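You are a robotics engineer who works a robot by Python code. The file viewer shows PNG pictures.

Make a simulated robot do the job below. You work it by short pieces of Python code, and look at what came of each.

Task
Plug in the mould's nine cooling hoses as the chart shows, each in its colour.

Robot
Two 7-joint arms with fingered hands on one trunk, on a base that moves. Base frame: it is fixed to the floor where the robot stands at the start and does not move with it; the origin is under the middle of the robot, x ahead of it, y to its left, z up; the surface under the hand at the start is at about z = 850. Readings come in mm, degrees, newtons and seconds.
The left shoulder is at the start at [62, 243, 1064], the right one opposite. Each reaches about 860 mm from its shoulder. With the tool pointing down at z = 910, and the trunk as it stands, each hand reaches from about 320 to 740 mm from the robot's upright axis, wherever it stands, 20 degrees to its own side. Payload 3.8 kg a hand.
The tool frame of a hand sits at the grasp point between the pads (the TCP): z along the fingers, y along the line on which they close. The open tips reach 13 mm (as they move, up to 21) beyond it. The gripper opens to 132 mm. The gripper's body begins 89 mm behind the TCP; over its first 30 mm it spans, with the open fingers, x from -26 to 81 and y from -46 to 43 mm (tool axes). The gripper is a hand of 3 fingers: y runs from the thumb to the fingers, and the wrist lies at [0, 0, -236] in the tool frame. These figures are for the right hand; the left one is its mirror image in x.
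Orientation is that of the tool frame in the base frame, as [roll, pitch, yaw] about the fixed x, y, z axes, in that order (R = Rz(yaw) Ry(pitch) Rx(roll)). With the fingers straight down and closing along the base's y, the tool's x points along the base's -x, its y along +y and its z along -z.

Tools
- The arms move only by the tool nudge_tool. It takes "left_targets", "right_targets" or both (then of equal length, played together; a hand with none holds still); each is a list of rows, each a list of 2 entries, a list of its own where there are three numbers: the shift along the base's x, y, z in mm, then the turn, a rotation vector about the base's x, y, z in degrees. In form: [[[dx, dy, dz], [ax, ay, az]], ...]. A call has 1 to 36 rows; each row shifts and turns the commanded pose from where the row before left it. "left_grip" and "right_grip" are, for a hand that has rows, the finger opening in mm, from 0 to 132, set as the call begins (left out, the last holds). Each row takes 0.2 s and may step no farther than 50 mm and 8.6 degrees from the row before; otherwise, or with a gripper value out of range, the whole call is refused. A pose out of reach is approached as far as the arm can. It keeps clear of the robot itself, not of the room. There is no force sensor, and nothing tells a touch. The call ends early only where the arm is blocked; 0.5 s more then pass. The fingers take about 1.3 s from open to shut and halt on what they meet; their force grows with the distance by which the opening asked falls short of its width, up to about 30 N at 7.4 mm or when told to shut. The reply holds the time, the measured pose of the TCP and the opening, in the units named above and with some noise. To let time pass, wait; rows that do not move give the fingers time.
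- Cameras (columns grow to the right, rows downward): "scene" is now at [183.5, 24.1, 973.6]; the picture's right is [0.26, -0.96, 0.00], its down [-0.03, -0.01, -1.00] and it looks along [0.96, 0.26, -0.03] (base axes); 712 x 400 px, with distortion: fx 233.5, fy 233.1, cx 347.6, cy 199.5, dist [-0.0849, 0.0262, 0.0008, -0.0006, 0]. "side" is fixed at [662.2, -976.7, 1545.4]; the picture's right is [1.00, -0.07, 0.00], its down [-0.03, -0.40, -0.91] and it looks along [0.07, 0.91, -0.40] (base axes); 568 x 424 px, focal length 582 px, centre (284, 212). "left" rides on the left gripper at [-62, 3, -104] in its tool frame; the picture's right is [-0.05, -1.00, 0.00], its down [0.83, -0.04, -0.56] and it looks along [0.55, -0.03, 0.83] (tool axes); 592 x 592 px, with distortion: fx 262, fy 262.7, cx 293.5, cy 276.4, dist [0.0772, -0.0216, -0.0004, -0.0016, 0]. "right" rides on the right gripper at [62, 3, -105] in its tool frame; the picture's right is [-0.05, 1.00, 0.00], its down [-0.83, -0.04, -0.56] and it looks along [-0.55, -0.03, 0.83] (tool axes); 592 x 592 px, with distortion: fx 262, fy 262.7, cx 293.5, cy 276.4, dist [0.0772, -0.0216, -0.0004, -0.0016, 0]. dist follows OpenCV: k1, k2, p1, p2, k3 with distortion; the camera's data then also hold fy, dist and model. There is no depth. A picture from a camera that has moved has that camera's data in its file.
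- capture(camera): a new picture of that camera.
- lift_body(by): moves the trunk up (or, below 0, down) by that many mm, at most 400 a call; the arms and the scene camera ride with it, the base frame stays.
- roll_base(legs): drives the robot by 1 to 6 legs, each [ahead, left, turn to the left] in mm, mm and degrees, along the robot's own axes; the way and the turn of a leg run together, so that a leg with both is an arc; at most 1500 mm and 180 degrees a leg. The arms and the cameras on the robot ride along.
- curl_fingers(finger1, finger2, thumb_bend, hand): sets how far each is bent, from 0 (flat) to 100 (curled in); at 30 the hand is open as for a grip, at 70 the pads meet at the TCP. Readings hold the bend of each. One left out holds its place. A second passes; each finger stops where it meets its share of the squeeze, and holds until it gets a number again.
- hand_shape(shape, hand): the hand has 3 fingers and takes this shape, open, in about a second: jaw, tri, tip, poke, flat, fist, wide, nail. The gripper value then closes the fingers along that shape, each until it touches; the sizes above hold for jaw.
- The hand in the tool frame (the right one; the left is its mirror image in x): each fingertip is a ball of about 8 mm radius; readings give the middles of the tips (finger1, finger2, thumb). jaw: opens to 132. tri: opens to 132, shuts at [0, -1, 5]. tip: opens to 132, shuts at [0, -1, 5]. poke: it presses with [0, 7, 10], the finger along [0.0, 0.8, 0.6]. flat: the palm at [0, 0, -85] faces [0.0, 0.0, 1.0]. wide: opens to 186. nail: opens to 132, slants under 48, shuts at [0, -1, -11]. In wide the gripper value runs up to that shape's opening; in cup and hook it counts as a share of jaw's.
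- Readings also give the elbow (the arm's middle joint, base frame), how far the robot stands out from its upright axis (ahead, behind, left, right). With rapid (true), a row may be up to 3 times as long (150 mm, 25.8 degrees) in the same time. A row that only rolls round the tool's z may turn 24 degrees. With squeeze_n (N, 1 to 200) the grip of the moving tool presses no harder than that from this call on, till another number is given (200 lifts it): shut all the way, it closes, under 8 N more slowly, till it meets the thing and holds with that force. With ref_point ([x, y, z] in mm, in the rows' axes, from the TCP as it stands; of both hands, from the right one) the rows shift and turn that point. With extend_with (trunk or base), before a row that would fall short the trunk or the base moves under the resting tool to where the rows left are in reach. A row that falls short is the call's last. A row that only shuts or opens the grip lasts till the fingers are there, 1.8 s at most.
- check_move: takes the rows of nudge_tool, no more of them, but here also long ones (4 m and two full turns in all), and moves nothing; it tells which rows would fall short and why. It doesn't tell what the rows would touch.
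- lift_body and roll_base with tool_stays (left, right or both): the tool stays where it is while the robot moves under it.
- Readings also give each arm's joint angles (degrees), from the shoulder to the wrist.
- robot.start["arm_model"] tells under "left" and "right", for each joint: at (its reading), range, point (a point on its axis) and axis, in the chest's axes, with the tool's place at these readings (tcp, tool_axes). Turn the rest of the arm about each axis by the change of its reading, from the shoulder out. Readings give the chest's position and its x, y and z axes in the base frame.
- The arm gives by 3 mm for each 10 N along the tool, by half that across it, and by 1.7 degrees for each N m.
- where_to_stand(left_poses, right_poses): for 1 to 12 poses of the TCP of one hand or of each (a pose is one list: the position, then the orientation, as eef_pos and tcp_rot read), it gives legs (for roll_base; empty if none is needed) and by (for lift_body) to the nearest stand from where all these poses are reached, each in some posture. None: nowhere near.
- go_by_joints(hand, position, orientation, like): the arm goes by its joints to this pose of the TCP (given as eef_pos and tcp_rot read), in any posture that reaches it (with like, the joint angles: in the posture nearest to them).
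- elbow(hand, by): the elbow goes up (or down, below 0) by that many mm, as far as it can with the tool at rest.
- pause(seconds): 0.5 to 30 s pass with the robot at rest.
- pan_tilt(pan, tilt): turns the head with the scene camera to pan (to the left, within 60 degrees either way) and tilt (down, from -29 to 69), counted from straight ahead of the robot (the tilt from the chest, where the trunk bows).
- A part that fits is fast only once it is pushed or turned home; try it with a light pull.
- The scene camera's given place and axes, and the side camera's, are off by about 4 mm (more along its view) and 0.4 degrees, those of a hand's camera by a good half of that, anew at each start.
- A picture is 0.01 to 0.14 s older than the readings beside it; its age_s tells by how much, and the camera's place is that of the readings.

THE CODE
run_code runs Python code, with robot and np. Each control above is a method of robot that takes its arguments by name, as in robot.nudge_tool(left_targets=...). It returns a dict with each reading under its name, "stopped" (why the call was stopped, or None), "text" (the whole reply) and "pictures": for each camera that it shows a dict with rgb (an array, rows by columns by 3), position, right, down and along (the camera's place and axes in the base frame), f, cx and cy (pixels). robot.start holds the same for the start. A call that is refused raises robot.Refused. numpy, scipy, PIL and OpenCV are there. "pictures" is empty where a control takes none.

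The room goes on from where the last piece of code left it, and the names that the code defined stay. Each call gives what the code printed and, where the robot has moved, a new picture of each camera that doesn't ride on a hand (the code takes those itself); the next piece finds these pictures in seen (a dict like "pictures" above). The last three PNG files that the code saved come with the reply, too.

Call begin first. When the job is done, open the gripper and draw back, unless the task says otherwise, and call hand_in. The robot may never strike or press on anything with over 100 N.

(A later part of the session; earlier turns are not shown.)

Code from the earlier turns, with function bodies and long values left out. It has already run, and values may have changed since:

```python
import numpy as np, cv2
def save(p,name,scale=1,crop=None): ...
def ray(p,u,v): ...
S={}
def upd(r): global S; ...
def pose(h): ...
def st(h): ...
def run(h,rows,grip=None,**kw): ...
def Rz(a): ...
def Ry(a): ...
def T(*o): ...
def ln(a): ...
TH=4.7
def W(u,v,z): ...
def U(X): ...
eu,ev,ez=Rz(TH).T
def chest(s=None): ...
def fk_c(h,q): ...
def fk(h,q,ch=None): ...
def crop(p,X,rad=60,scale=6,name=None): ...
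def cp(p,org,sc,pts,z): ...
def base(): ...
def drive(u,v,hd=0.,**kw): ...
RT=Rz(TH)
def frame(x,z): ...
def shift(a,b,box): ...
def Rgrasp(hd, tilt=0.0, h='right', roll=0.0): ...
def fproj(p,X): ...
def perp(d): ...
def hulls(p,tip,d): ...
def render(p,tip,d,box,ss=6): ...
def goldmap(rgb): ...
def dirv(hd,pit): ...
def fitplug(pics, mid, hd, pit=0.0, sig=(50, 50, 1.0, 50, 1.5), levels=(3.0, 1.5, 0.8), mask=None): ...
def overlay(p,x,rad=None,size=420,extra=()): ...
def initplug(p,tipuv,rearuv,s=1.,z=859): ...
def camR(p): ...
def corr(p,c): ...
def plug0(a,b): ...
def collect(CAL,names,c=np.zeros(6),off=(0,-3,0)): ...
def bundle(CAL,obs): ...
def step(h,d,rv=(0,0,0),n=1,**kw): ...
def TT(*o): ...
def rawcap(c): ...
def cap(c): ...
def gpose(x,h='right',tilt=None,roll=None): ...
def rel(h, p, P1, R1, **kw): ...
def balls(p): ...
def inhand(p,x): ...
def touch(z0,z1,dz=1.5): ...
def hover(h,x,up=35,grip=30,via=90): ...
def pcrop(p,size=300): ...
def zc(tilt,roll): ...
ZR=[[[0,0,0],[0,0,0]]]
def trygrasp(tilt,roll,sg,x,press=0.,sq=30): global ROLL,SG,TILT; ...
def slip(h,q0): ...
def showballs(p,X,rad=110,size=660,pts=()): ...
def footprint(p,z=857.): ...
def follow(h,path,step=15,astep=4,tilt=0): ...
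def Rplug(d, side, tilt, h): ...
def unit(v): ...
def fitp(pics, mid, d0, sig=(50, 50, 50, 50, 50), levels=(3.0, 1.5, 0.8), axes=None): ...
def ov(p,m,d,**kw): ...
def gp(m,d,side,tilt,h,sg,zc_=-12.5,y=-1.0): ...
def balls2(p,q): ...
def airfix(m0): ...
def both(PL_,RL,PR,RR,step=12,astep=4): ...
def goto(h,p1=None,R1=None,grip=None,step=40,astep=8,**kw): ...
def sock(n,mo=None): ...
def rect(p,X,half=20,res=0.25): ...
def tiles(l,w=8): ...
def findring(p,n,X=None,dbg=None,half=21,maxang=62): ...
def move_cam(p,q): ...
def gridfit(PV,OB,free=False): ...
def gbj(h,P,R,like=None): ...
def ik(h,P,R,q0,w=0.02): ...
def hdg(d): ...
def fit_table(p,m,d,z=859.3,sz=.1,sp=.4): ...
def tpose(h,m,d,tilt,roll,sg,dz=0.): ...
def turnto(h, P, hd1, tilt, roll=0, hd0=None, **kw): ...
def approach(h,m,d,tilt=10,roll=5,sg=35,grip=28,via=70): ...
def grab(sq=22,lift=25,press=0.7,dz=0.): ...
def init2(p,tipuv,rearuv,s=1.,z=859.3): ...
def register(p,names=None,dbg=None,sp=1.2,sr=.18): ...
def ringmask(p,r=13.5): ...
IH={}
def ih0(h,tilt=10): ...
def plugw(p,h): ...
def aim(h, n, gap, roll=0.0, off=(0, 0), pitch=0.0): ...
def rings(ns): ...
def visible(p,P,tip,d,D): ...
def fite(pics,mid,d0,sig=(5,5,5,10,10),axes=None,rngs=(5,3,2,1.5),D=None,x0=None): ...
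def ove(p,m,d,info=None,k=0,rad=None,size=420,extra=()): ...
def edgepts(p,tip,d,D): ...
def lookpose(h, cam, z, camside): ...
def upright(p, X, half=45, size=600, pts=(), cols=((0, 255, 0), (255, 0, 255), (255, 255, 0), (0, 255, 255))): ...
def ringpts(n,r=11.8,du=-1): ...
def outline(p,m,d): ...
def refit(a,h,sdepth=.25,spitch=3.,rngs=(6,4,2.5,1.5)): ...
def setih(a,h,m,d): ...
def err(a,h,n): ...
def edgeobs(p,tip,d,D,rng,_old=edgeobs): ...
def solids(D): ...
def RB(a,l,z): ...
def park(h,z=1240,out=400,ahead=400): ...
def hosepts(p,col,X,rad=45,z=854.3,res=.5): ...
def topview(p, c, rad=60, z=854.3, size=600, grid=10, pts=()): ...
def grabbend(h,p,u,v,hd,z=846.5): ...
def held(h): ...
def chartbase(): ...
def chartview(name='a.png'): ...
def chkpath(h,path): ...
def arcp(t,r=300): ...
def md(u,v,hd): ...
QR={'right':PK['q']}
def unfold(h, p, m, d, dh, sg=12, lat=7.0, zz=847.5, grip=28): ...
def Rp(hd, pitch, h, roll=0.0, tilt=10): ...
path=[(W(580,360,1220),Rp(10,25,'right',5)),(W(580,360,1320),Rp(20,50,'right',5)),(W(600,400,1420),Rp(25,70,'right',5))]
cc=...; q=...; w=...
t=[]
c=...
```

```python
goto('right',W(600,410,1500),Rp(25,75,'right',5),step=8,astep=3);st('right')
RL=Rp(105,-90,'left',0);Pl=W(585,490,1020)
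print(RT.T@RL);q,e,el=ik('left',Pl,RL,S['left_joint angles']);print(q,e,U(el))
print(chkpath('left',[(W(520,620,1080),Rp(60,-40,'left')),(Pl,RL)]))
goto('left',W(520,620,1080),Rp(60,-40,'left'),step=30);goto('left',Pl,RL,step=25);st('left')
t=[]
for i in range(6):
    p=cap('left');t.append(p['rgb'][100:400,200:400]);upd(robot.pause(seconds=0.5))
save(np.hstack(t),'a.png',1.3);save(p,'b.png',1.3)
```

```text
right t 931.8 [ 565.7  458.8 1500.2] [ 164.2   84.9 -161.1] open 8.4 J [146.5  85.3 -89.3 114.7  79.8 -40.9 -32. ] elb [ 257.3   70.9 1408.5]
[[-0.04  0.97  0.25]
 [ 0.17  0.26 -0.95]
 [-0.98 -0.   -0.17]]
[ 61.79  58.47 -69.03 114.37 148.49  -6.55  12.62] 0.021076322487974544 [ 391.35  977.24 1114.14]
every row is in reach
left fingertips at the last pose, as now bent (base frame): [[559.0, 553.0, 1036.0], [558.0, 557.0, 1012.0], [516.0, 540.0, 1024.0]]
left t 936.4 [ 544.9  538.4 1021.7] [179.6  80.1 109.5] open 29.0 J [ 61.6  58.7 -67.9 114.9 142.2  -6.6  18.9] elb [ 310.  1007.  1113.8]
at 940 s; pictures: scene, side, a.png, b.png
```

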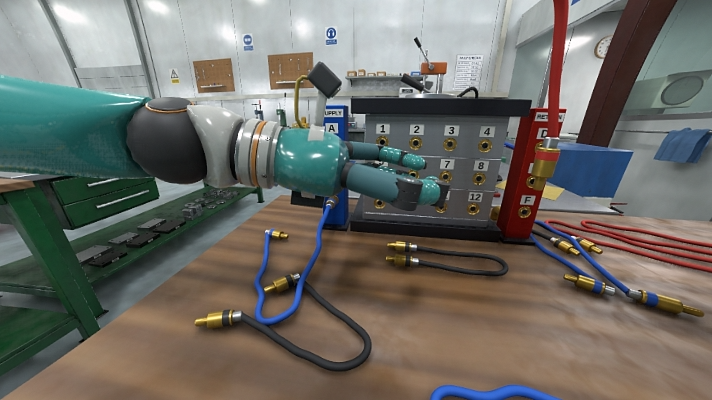

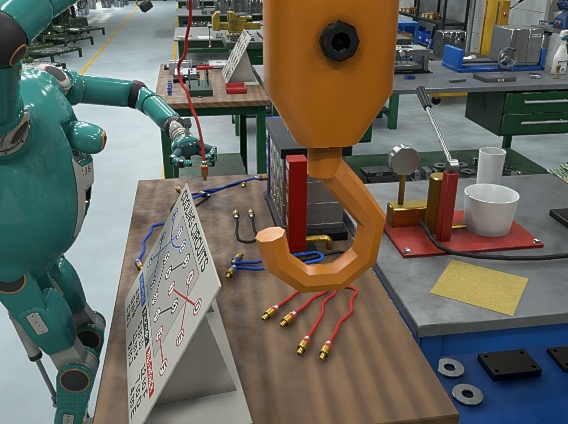

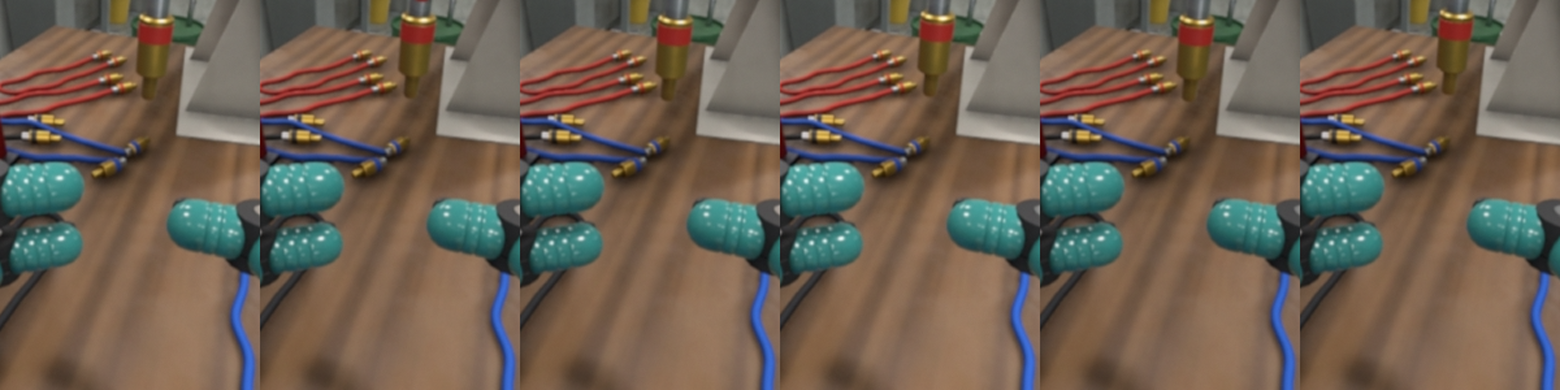

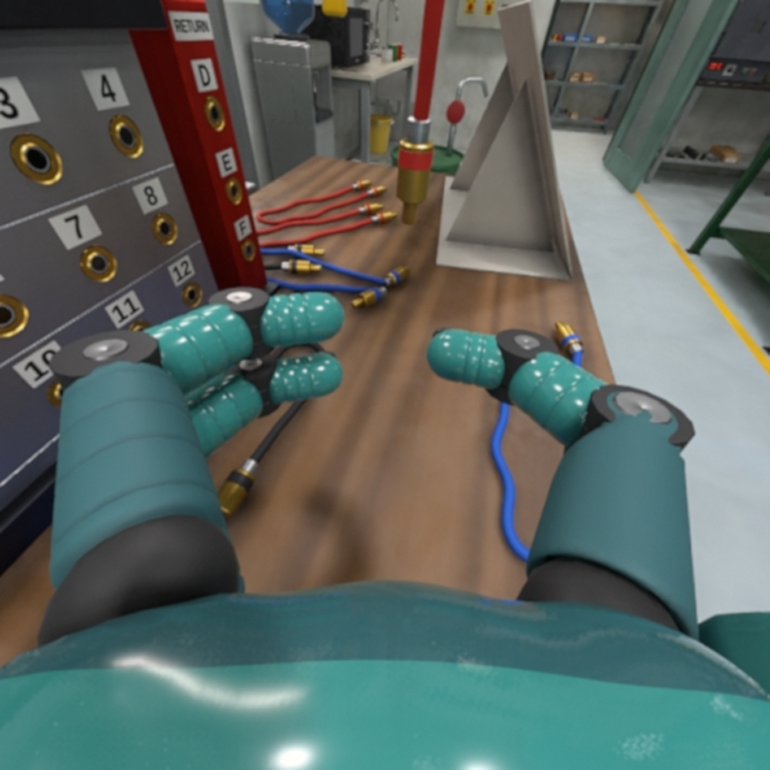

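```python
def initv(p,tipuv,topuv,s=1.):
    o,a=ray(p,tipuv[0]/s,tipuv[1]/s);o,b=ray(p,topuv[0]/s,topuv[1]/s)
    a=a/np.hypot(*a[:2]);b=b/np.hypot(*b[:2]);D=54/(b[2]-a[2]);tip=o+a*D;return tip+30*ez,-ez
def apose(h,m,R,sg=35,back=0.,side=0.,d=None):
    d=-ez if d is None else d;c=m-(sg-30)*d;zt=R[:,2]-d*(R[:,2]@d);zt=unit(zt)
    return c-R@np.array([0,-1.,-10.5])-back*zt+side*R[:,1]
upd(robot.pause(seconds=15));p=cap('left');m,d=initv(p,(409,220),(420,121),1.3);print(U(m))
m,d,e=fitp([p],m,d,sig=(20,20,20,3,3));print(U(m),d,e)
t=[ov(p,m,d,size=330)];pics=[]
for side,back in ((35,45),(-35,45),(0,30)):
    rel('left',p,apose('left',m,RL,back=back,side=side),RL,step=20,grip=40);p=cap('left');pics.append(p)
    m1,d1,e=fitp([p],m,d,sig=(20,20,20,3,3));m2,d2,i2=fite([p],m1,d1,sig=(5,5,5,3,3));print(U(m1),U(d1),round(e,2),'edge',U(m2),U(d2),i2['rms'],i2['tags']);t.append(ove(p,m2,d2,size=330));m=m2
m3,d3,i3=fite(pics,m,-ez,sig=(5,5,5,3,3));print('all',U(m3),U(d3),i3['rms'],i3['sd'])
save(np.hstack(t),'a.png',1.3)
```

```text
[ 604.37  351.36 1037.36]
[ 604.23  352.82 1035.48] [-0.02  0.06 -1.  ] 0.18610546172548112
[603.02 271.87 979.62] [ 0.03  0.11 -0.99] 0.79 edge [600.14 289.67 989.69] [-0.07  0.28 -0.96] 0.57 {'t': 0, 'n': 2, 'sh': 5, 'b': 7, 'r0': 6, 'r1': 9}
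[635.97 228.12 943.2 ] [-0.06  0.33 -0.94] 1.93 edge [635.97 228.12 943.2 ] [-0.06  0.33 -0.94] 1.19 {'t': 0, 'n': 0, 'sh': 0, 'b': 0, 'r0': 0, 'r1': 0}
[641.87 164.93 885.46] [-0.23  0.22 -0.95] 0.79 edge [640.29 165.75 886.11] [-0.1   0.21 -0.97] 0.45 {'t': 9, 'n': 3, 'sh': 3, 'b': 0, 'r0': 0, 'r1': 0}
all [640.26 170.92 880.42] [-0.05 -0.19 -0.98] 0.6 [0.38 1.05 0.87 0.72 0.78]
at 961 s; pictures: scene, side, a.png
```

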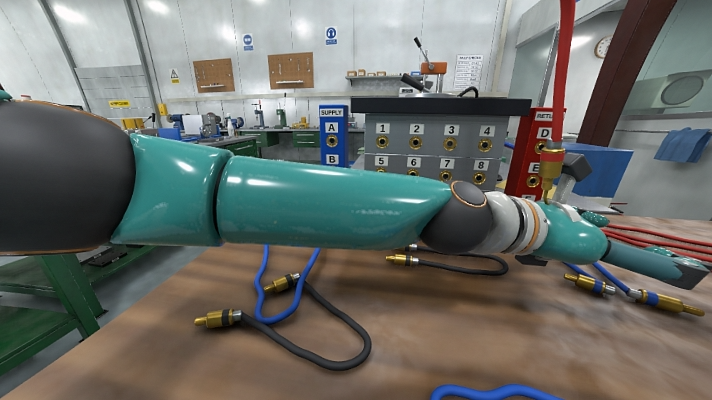

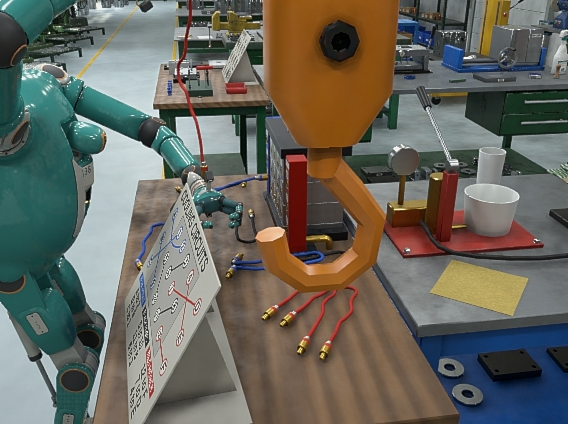

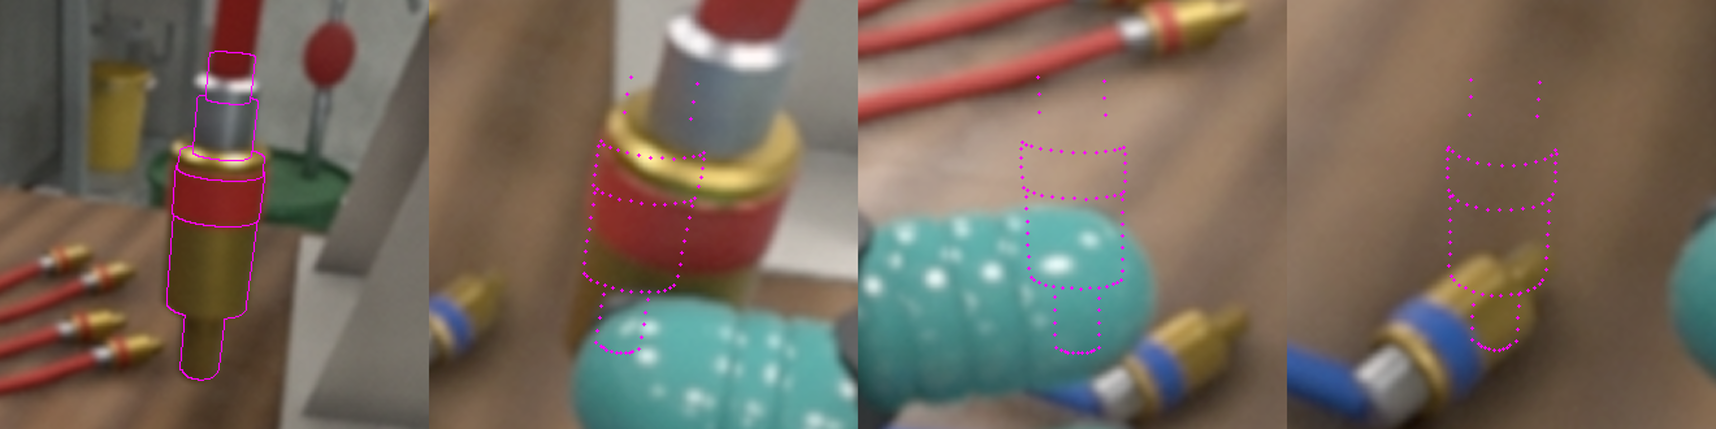

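```python
print(U(pose('left')[0]))
step('left',RT@np.array([20,0,-15]),n=3);step('left',RT@np.array([-10,110,0]),n=6);goto('left',W(585,470,1030),RL,step=20)
upd(robot.pause(seconds=20));p=cap('left');save(p,'a.png',1.3);q,w,cc=slip('right',QR['right']);print('slip',w,cc)
m,d=W(604.2,352.8,1035.5),-ez;m,d,e=fitp([p],m,d,sig=(8,8,4,3,3));print(U(m),U(d),e);save(ov(p,m,d,size=400),'b.png')
```

```text
[633.39 248.44 947.1 ]
slip [ 0.49 -0.01] 0.7903118309448628
[ 604.92  358.06 1033.65] [ 0.04 -0.08 -1.  ] 0.21548186404237085
at 988 s; pictures: scene, side, a.png, b.png
```

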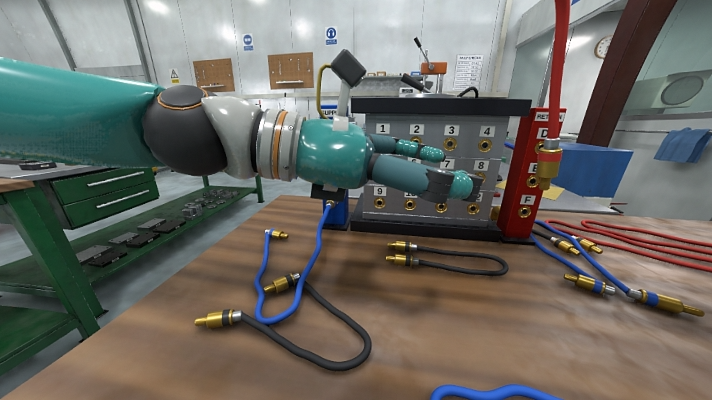

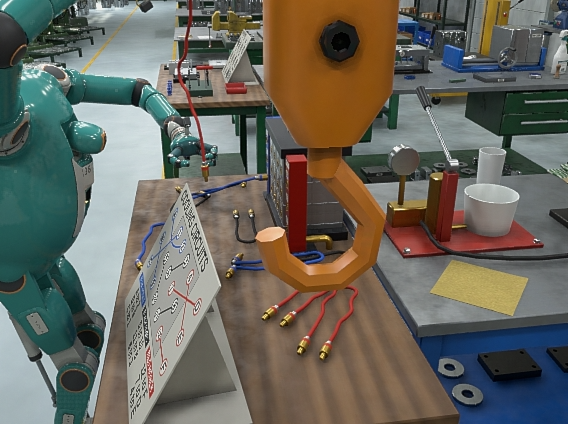

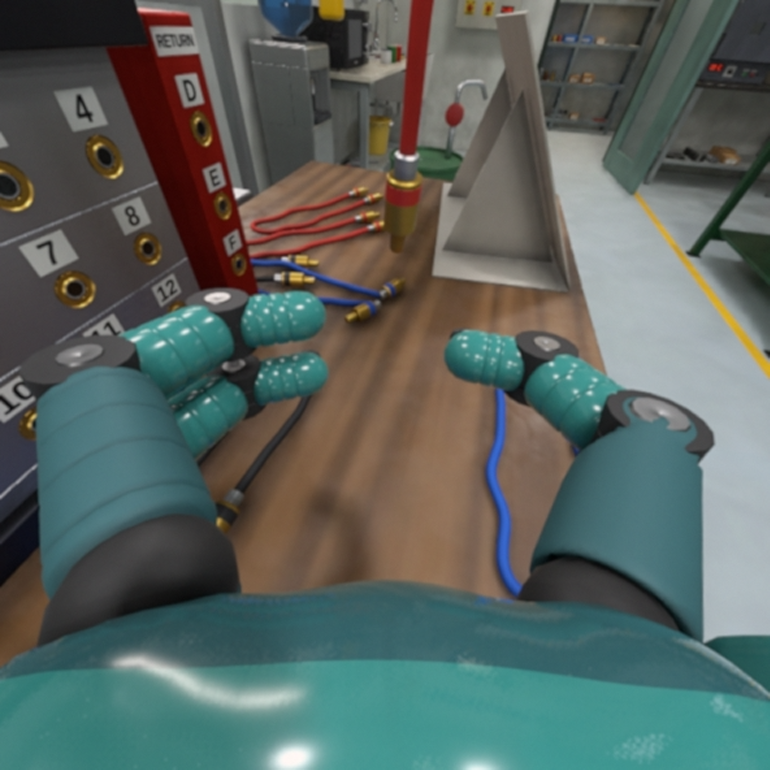

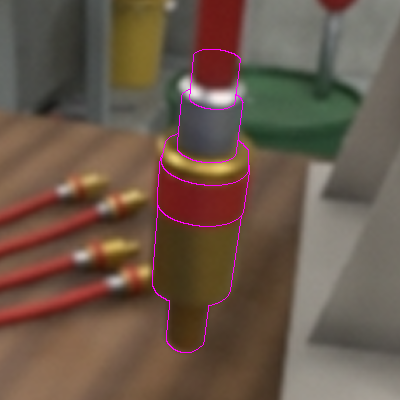

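```python
def airfit(p,m,sig=(3,3,2,2,2)):
    m1,d1,e=fitp([p],m,-ez,sig=sig);m2,d2,i=fite([p],m1,-ez,sig=(3,3,3,1.5,1.5))
    ok=e<0.6 and np.linalg.norm(m2-m)<10 and i['n']>35
    print('gold',U(m1).round(1),round(e,2),'edge',U(m2).round(1),np.degrees(U(d2)[:2]).round(1),i['rms'],i['n'],'OK' if ok else 'BAD')
    return m2,d2,ok
pics=[p];m,d,ok=airfit(p,m);t=[ove(p,m,d,size=330)]
for side,back in ((45,100),(-45,100),(0,60),(0,30)):
    if not ok: break
    rel('left',p,apose('left',m,RL,back=back,side=side),RL,step=20,grip=40);p=cap('left');pics.append(p)
    m2,d,ok=airfit(p,m);t.append(ove(p,m2,d,size=330))
    if ok: m=m2
m3,d3,i3=fite(pics,m,-ez,sig=(5,5,5,2,2));print('all',U(m3),U(d3),i3['rms'],i3['sd'])
save(np.hstack(t),'a.png',1.1)
```

```text
gold [ 605.   357.8 1033.5] 0.22 edge [ 603.8  364.3 1035.6] [ 2.5 -3.2] 0.37 76 OK
gold [ 602.5  358.7 1034. ] 0.26 edge [ 602.4  368.6 1038.3] [ 3.2 -5.7] 0.36 77 OK
gold [ 608.3  360.9 1034.2] 0.28 edge [ 605.4  366.9 1036.6] [ 1.4 -4.5] 0.38 80 OK
gold [ 603.3  365.4 1034.7] 0.33 edge [ 603.1  368.7 1035.9] [ 3.3 -4.1] 0.46 71 OK
gold [ 603.5  368.8 1035. ] 0.44 edge [ 603.1  373.4 1037.4] [ 2.8 -4.7] 0.46 65 OK
all [ 602.35  372.44 1039.69] [ 0.05 -0.11 -0.99] 0.63 [0.07 0.18 0.11 0.27 0.17]
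at 993 s; pictures: scene, side, a.png
```

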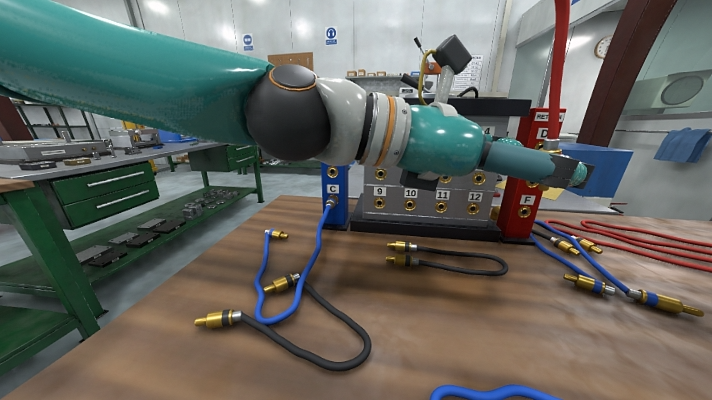

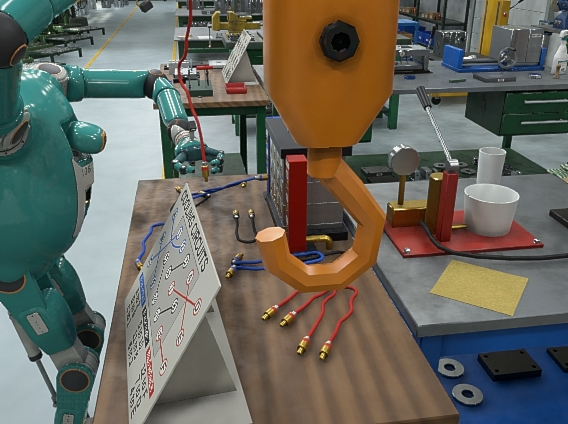

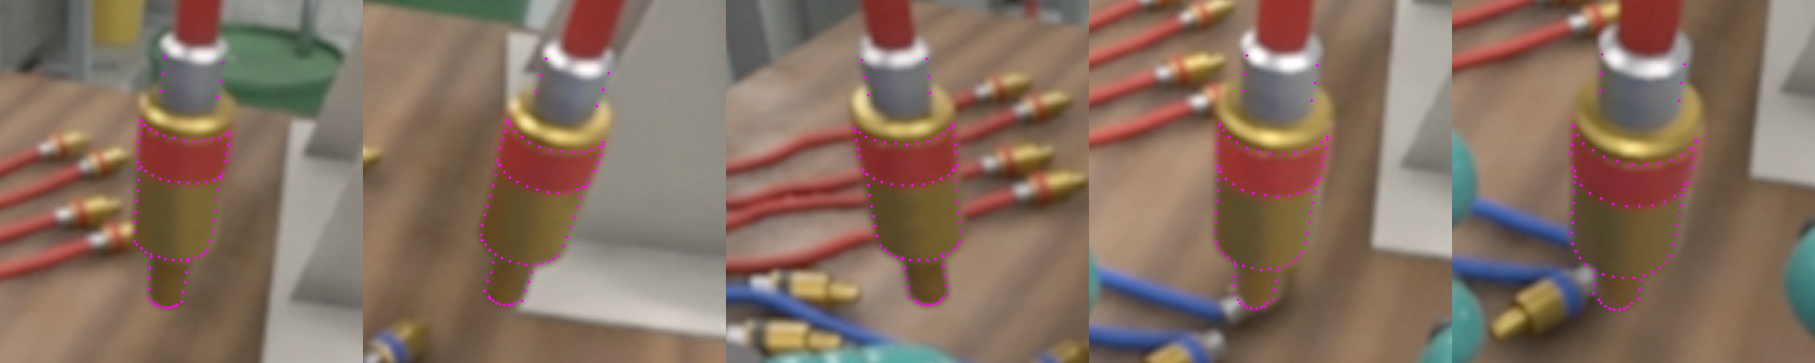

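```python
rel('left',p,apose('left',m,RL,back=60),RL,step=20);p=cap('left')
c=cap('scene');c=register(c,sp=4,sr=.5);print(c['reg'])
for mm in (m3,):
    m4,d4,i4=fite([c],mm,-ez,sig=(5,5,5,3,3),axes=np.stack([unit(np.cross(unit(mm-c['position']),ez)),ez,unit(mm-c['position'])*0.01],1),rngs=(3,2,1.5,1));print('scene',U(m4),np.degrees(U(d4)[:2]),i4['rms'],i4['n'])
m5,d5,i5=fite([p,c],m4,-ez,sig=(5,5,5,3,3),rngs=(3,2,1.5,1));print('both',U(m5),np.degrees(U(d5)[:2]),i5['rms'],i5['n'])
save(np.hstack([ove(c,m4,d4,size=420),ove(c,m5,d5,size=420),ove(p,m5,d5,size=420)]),'a.png')
```

```text
(['B', 'F', '7', '9', '10', '11', '12'], array([ 6.54, -1.72, -2.94, -0.1 ,  0.12,  0.11]), 0.13318182640026066)
scene [ 604.74  376.11 1040.9 ] [-2.3  -4.89] 0.47 65
both [ 601.79  378.09 1041.65] [ 0.58 -0.29] 0.41 119
at 994 s; pictures: scene, side, a.png
```

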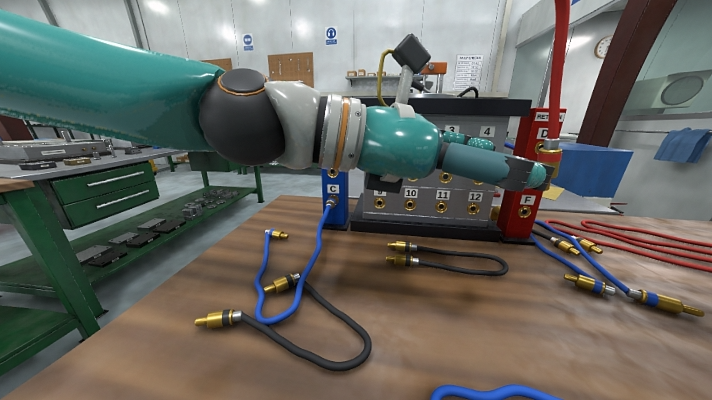

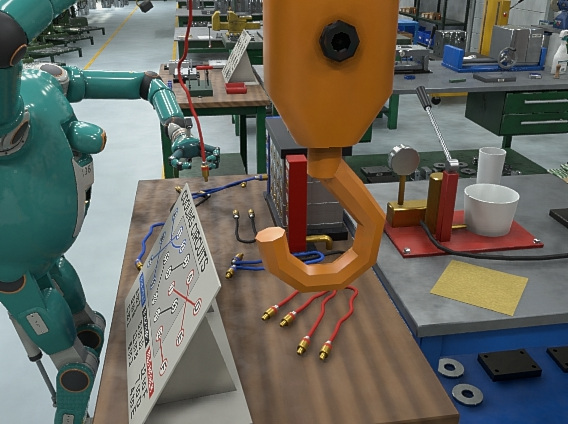

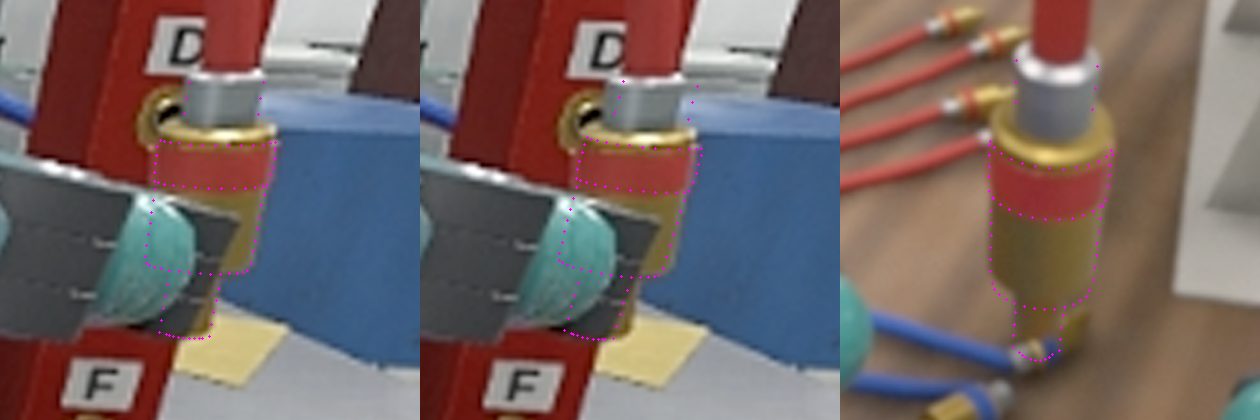

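```python
for pp in pics+[p]:
    m2,d2,i=fite([pp],m5,-ez,sig=(30,30,30,.1,.1),rngs=(4,3,2,1.5,1.5));m1,d1,e=fitp([pp],m5,-ez,sig=(30,30,30,.1,.1))
    print(round(np.linalg.norm(m5-pp['position'])),'edge',U(m2).round(1),i['rms'],i['tags'],'gold',U(m1).round(1),round(e,2))
m3,d3,i3=fite(pics+[p],m5,-ez,sig=(30,30,30,.1,.1));print('all',U(m3),U(d3),i3['rms'],i3['sd'])
```

```text
200 edge [ 604.8  359.7 1033.4] 0.55 {'t': 6, 'n': 7, 'sh': 6, 'b': 11, 'r0': 13, 'r1': 11} gold [ 606.3  351.7 1030.7] 0.25
194 edge [ 602.4  365.4 1036.3] 0.73 {'t': 2, 'n': 2, 'sh': 10, 'b': 13, 'r0': 9, 'r1': 9} gold [ 602.8  345.5 1027.4] 0.33
199 edge [ 607.3  363.3 1034.3] 0.58 {'t': 0, 'n': 8, 'sh': 9, 'b': 11, 'r0': 12, 'r1': 13} gold [ 616.8  344.4 1025.1] 0.27
154 edge [ 605.   359.3 1029.1] 0.68 {'t': 9, 'n': 4, 'sh': 4, 'b': 7, 'r0': 13, 'r1': 10} gold [ 605.6  354.9 1027.1] 0.36
132 edge [ 602.8  373.7 1036.6] 0.6 {'t': 0, 'n': 3, 'sh': 0, 'b': 7, 'r0': 13, 'r1': 12} gold [ 607.   353.2 1020.9] 0.47
160 edge [ 605.7  362.8 1032.5] 0.67 {'t': 3, 'n': 3, 'sh': 4, 'b': 8, 'r0': 13, 'r1': 12} gold [ 607.3  354.6 1028.4] 0.4
all [ 602.41  372.76 1039.44] [ 0.04 -0.05 -1.  ] 0.69 [0.06 0.18 0.11 0.24 0.15]
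at 994 s; pictures: none, as the robot has not moved
```

```python
m=W(602.5,374.5,1040);d=unit(RT@np.array([.035,-.09,-1]))
side=RT@np.array([np.cos(np.radians(105)),np.sin(np.radians(105)),0]);RL2=Rplug(d,side,10,'left')
rel('left',p,apose('left',m,RL2,back=25,d=d),RL2,step=15,grip=30);p=cap('left')
def fitray(p,m,d,sd=1.,sp=1.5,rngs=(6,4,2.5,1.5)):
    w=unit(m-p['position']);r=unit(p['right']-w*(p['right']@w));A=np.stack([r,np.cross(w,r),w],1)
    return fite([p],m,d,sig=(4,4,sd,sp,sp),axes=A,rngs=rngs)
m1,d1,i1=fitray(p,m,d,sd=.5);print(U(m1),np.degrees(U(d1)[:2]),i1['rms'],i1['n']);t=[ove(p,m1,d1,size=330)]
if np.linalg.norm(m1-m)<5 and i1['n']>40:
    rel('left',p,apose('left',m1,RL2,d=d),RL2,step=8);p=cap('left')
    m2,d2,i2=fitray(p,m1,d1,sd=.5);print(U(m2),np.degrees(U(d2)[:2]),i2['rms'],i2['n']);t.append(ove(p,m2,d2,size=330))
    print('in tool',p['tR'].T@(m2-p['tp']),p['tR'].T@d2);ih0('left');print(IH['left'])
    c=cap('scene');t.append(crop(c,m,rad=33,scale=5))
save(np.hstack(t),'a.png',1.3)
```

```text
[ 602.2   374.27 1040.19] [ 3.2  -5.72] 0.39 60
[ 601.33  374.46 1039.58] [ 3.82 -4.18] 0.44 55
in tool [  4.37  -2.56 -11.83] [0.99 0.03 0.17]
(array([ 4.92, -1.  , -9.63]), array([0.98, 0.  , 0.17]))
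at 997 s; pictures: scene, side, a.png
```

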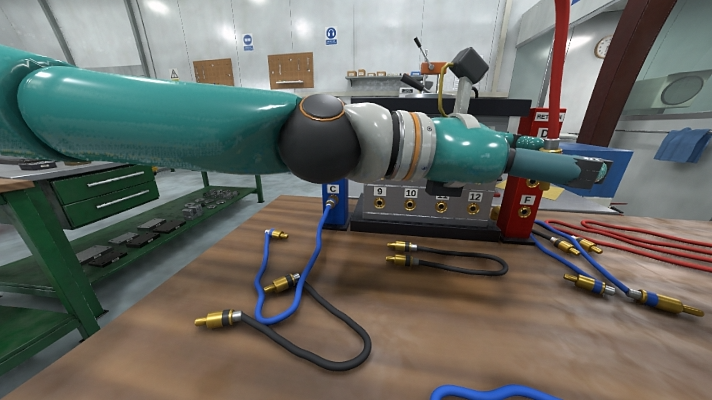

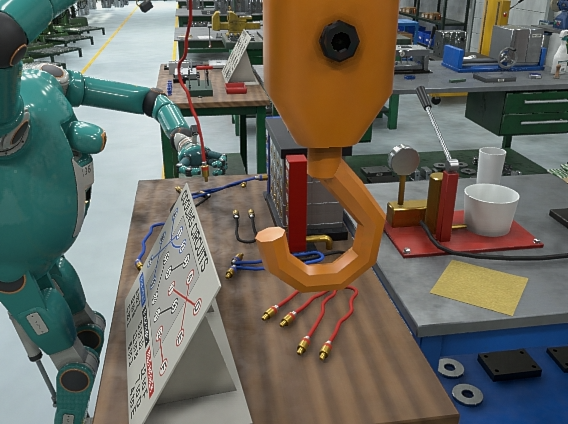

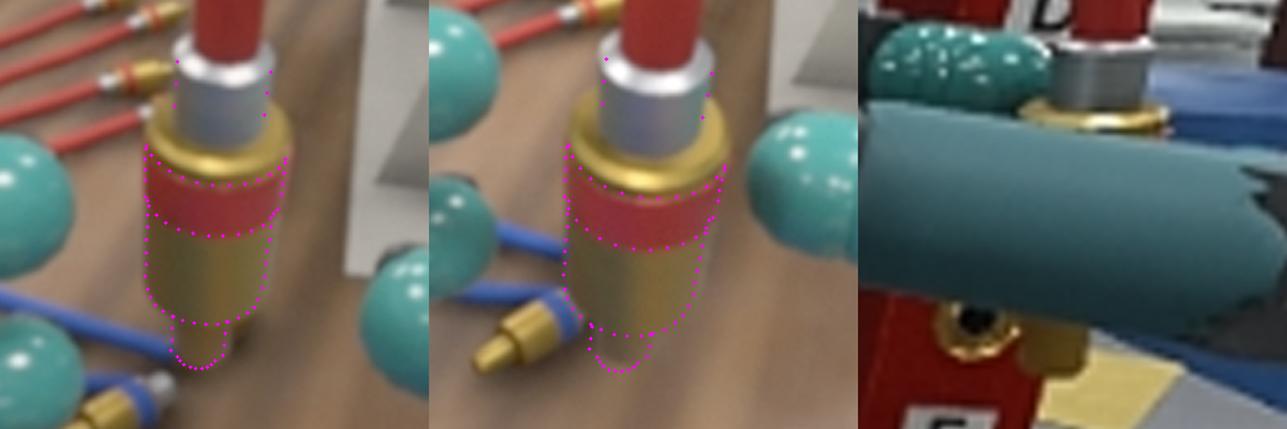

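```python
rel('left',p,apose('left',m2,RL2,d=d),RL2,step=8);p=cap('left');t=[pcrop(p,330)]
m3,d3,i3=fitray(p,m2,d2,sd=.3);print('in tool',p['tR'].T@(m3-p['tp']),p['tR'].T@d3)
run('left',ZR,grip=0,squeeze_n=12);upd(robot.pause(seconds=1.5));t.append(pcrop(cap('left'),330));print(S['left_opening'],S['left_fingertips'])
run('left',ZR,grip=0,squeeze_n=25);upd(robot.pause(seconds=1));q=cap('left');QR['left']=q;t.append(pcrop(q,330));print(S['left_opening'],S['left_fingertips'])
t.append(pcrop(cap('right'),330))
for h,a in (('left',q),('right',cap('right'))):
    ih0(h);m4,d4,i4=refit(a,h);print(h,a['tR'].T@(m4-a['tp']),a['tR'].T@d4,i4['rms'],i4['tags']);t.append(ove(a,m4,d4,size=330))
save(tiles(t,3),'a.png',1.3)
```

```text
in tool [ 7.01 -1.13 -8.78] [0.99 0.04 0.16]
12.0 [[-12.2, 12.3, -10.7], [12.0, 12.1, -10.5], [-0.7, -15.9, -12.6]]
11.2 [[-12.4, 11.4, -10.6], [12.3, 13.4, -10.9], [-0.1, -15.0, -13.0]]
left [  6.77  -0.89 -10.94] [ 0.98 -0.01  0.19] 0.44 {'t': 0, 'n': 0, 'sh': 3, 'b': 1, 'r0': 8, 'r1': 12}
right [-5.05 -1.71 -9.75] [-0.97 -0.05  0.25] 0.55 {'t': 6, 'n': 2, 'sh': 12, 'b': 3, 'r0': 9, 'r1': 8}
at 1002 s; pictures: scene, side, a.png
```

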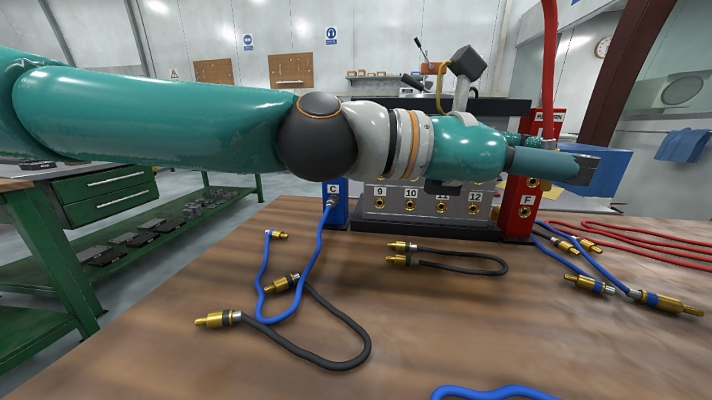

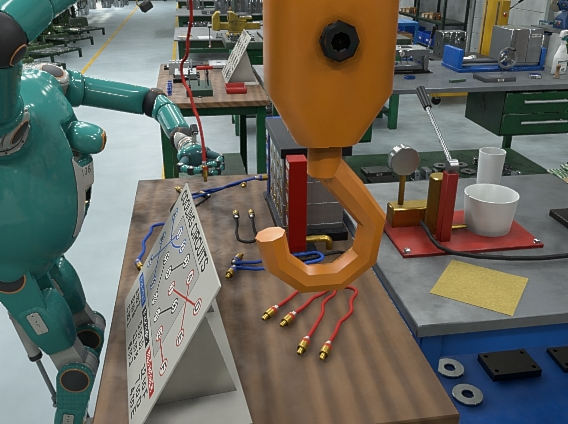

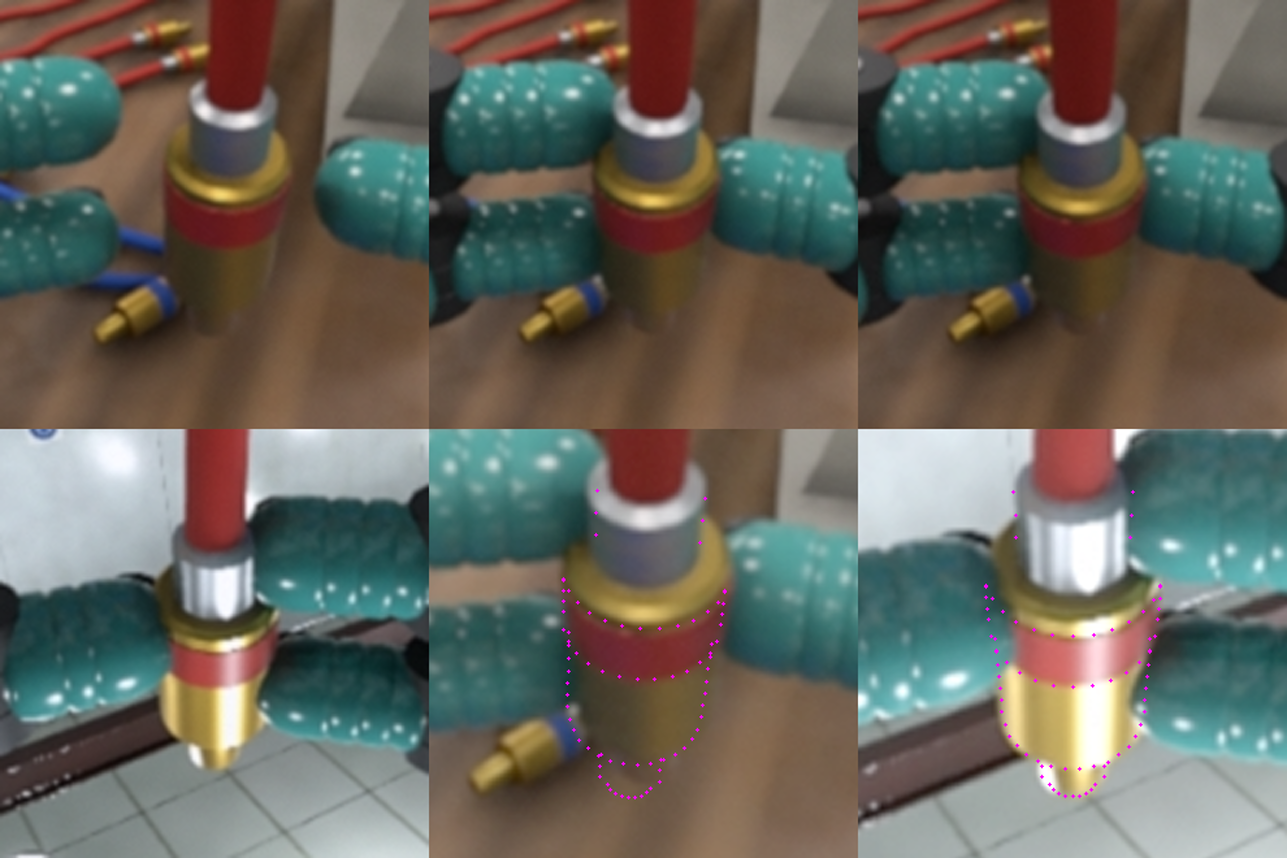

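```python
R0L=Rgrasp(0,10,'left',-5);R0R=Rgrasp(0,10,'right',5)
goto('right',W(600,380,1400),Rp(20,55,'right',5),step=12,astep=4)
print(both(W(590,470,1080),Rp(60,-45,'left'),W(600,340,1300),Rp(10,25,'right',5),step=14,astep=5))
print(both(W(590,520,1150),R0L,W(600,320,1170),R0R,step=14,astep=5));st('left');st('right')
for h in QR: q,w,cc=slip(h,QR[h]);print(h,'slip',w,cc,S[h+'_opening'])
```

```text
True
True
left t 1010.4 [ 543.8  565.8 1149.5] [175.1 -10.    5.7] open 0.0 J [119.5  43.4 -79.1  93.2 108.7 -85.3 -13.6] elb [ 378.9  852.8 1357. ]
right t 1010.4 [ 571.3  368.7 1168.7] [ 175.1   10.  -176. ] open 8.2 J [ 134.8   72.  -107.4  102.   120.9  -76.7  -40.5] elb [ 335.7  123.4 1399.9]
right slip [-0.22 -1.05] 0.9689248135473489 8.2
left slip [6.17 4.17] 0.33501453722319474 0.0
at 1010 s; pictures: scene, side
```

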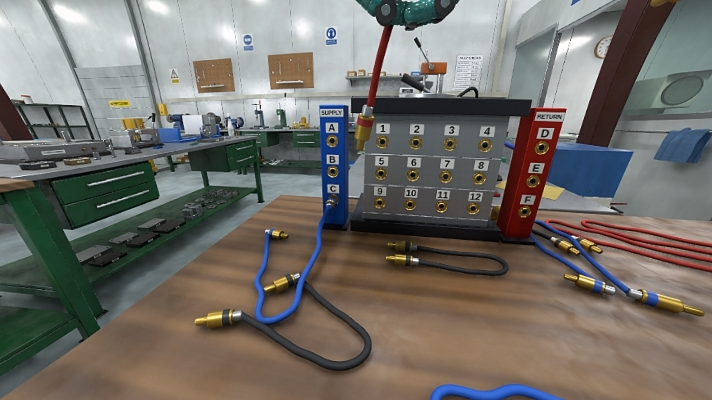

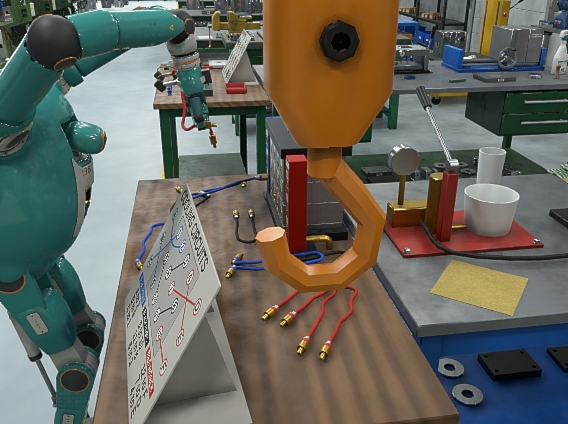

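```python
a=cap('left');b=cap('right');save(np.hstack([a['rgb'],b['rgb']]),'a.png',1.3);s=cap('side');save(s,'b.png',4,(120,20,300,200));print(S['left_fingertips'])
```

```text
[[-11.2, 0.4, -11.7], [11.7, 0.1, -11.7], [0.4, -2.1, -14.6]]
at 1014 s; pictures: a.png, b.png
```

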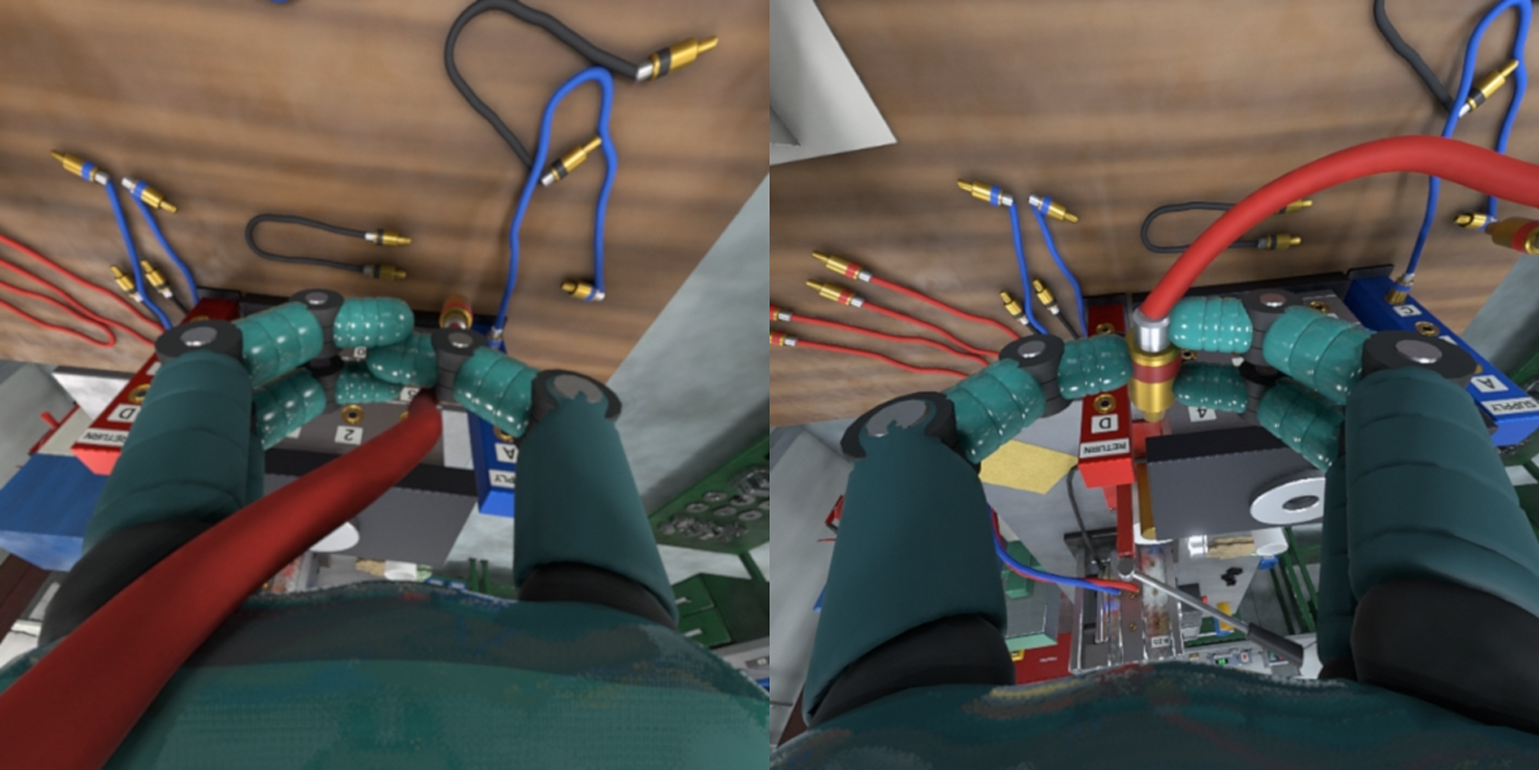

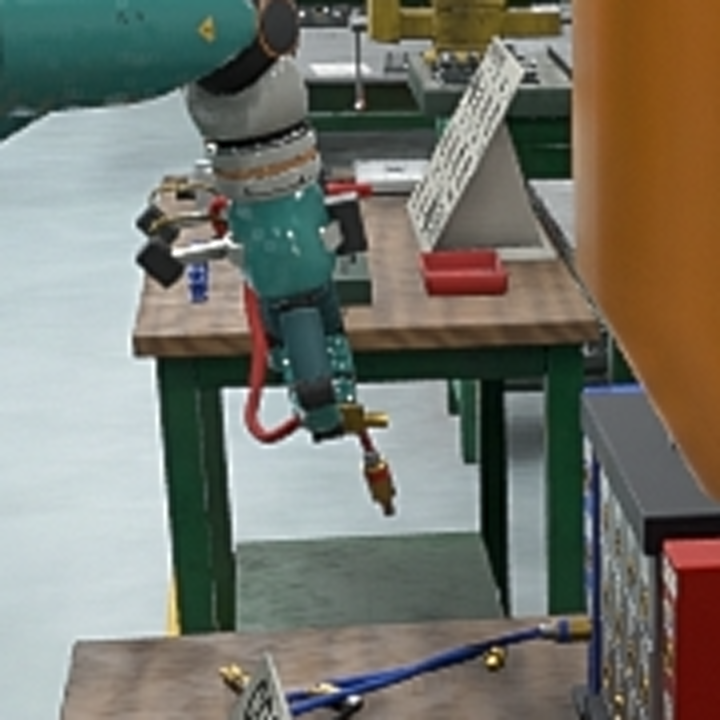

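```python
print(both(W(590,470,1080),Rp(60,-45,'left'),W(600,340,1330),Rp(10,25,'right',5),step=12,astep=5))
t=[cap('side')['rgb'][0:230,100:300]]
print(both(W(595,385,1060),RL,W(600,390,1460),Rp(20,55,'right',5),step=12,astep=5))
t.append(cap('side')['rgb'][0:230,100:300]);q,w,cc=slip('right',QR['right']);print('slip',w,cc,S['right_opening'])
save(np.hstack(t),'a.png',3);save(cap('left'),'b.png',1.2)
```

```text
True
True
slip [-0.07 -0.55] 0.9095386576196447 8.1
at 1023 s; pictures: scene, side, a.png, b.png
```

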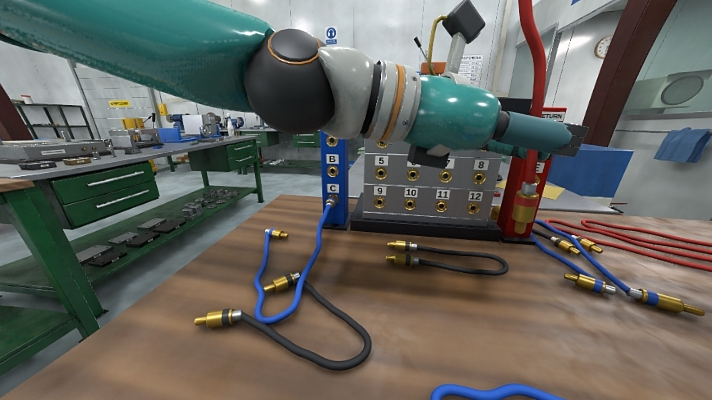

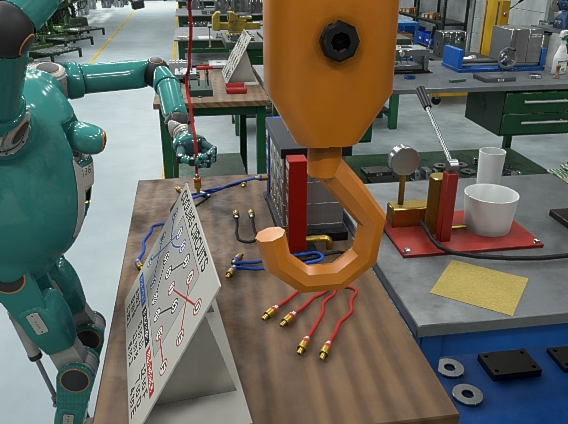

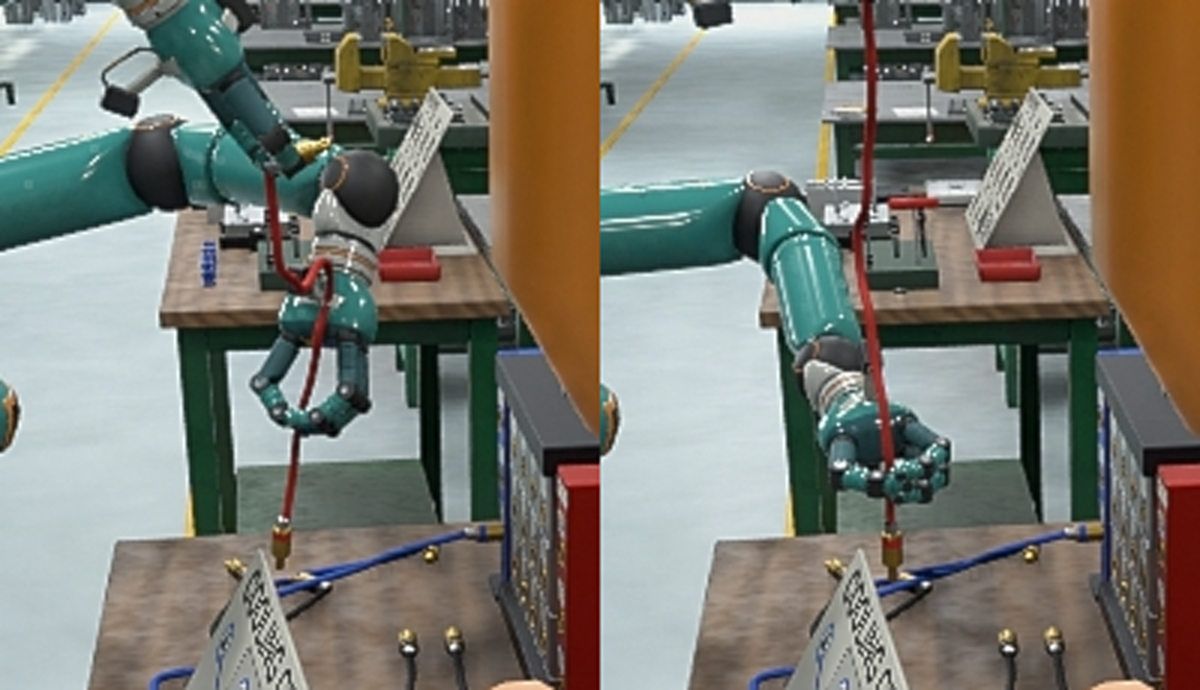

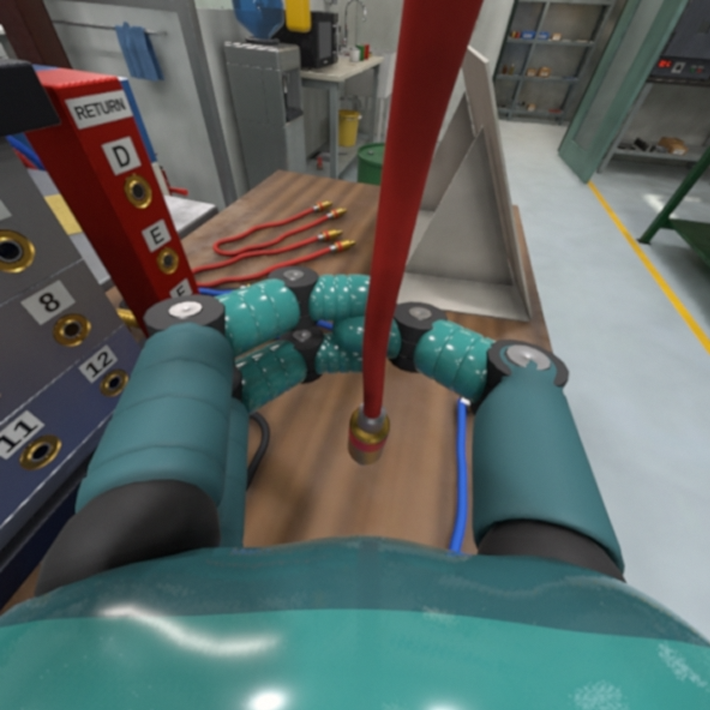

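```python
run('left',ZR,grip=44);goto('left',W(570,560,1060),RL,step=25);goto('left',W(540,680,1100),Rp(70,-30,'left'),step=30)
goto('right',W(580,490,1365),Rp(20,60,'right',5),step=8,astep=4);upd(robot.pause(seconds=4))
t=[cap('scene')['rgb'][:,250:650]]
goto('right',W(580,490,1342),None,step=6);upd(robot.pause(seconds=1))
goto('right',W(575,420,1290),None,step=10);t.append(cap('scene')['rgb'][:,250:650])
goto('right',W(565,270,1170),Rp(20,45,'right',5),step=10);upd(robot.pause(seconds=1));t.append(cap('scene')['rgb'][:,250:650]);st('right')
save(np.hstack(t),'a.png',1.3);c=cap('scene');save(topview(c,(580,430),rad=100,z=859,size=500,grid=20),'b.png')
```

```text
right t 1048.5 [ 542.4  315.7 1170.3] [ 173.5   55.1 -156.9] open 8.1 J [ 126.7  113.3 -103.7  140.9   81.9  -40.6  -48.1] elb [ 181.3  -10.1 1296.3]
at 1049 s; pictures: scene, side, a.png, b.png
```

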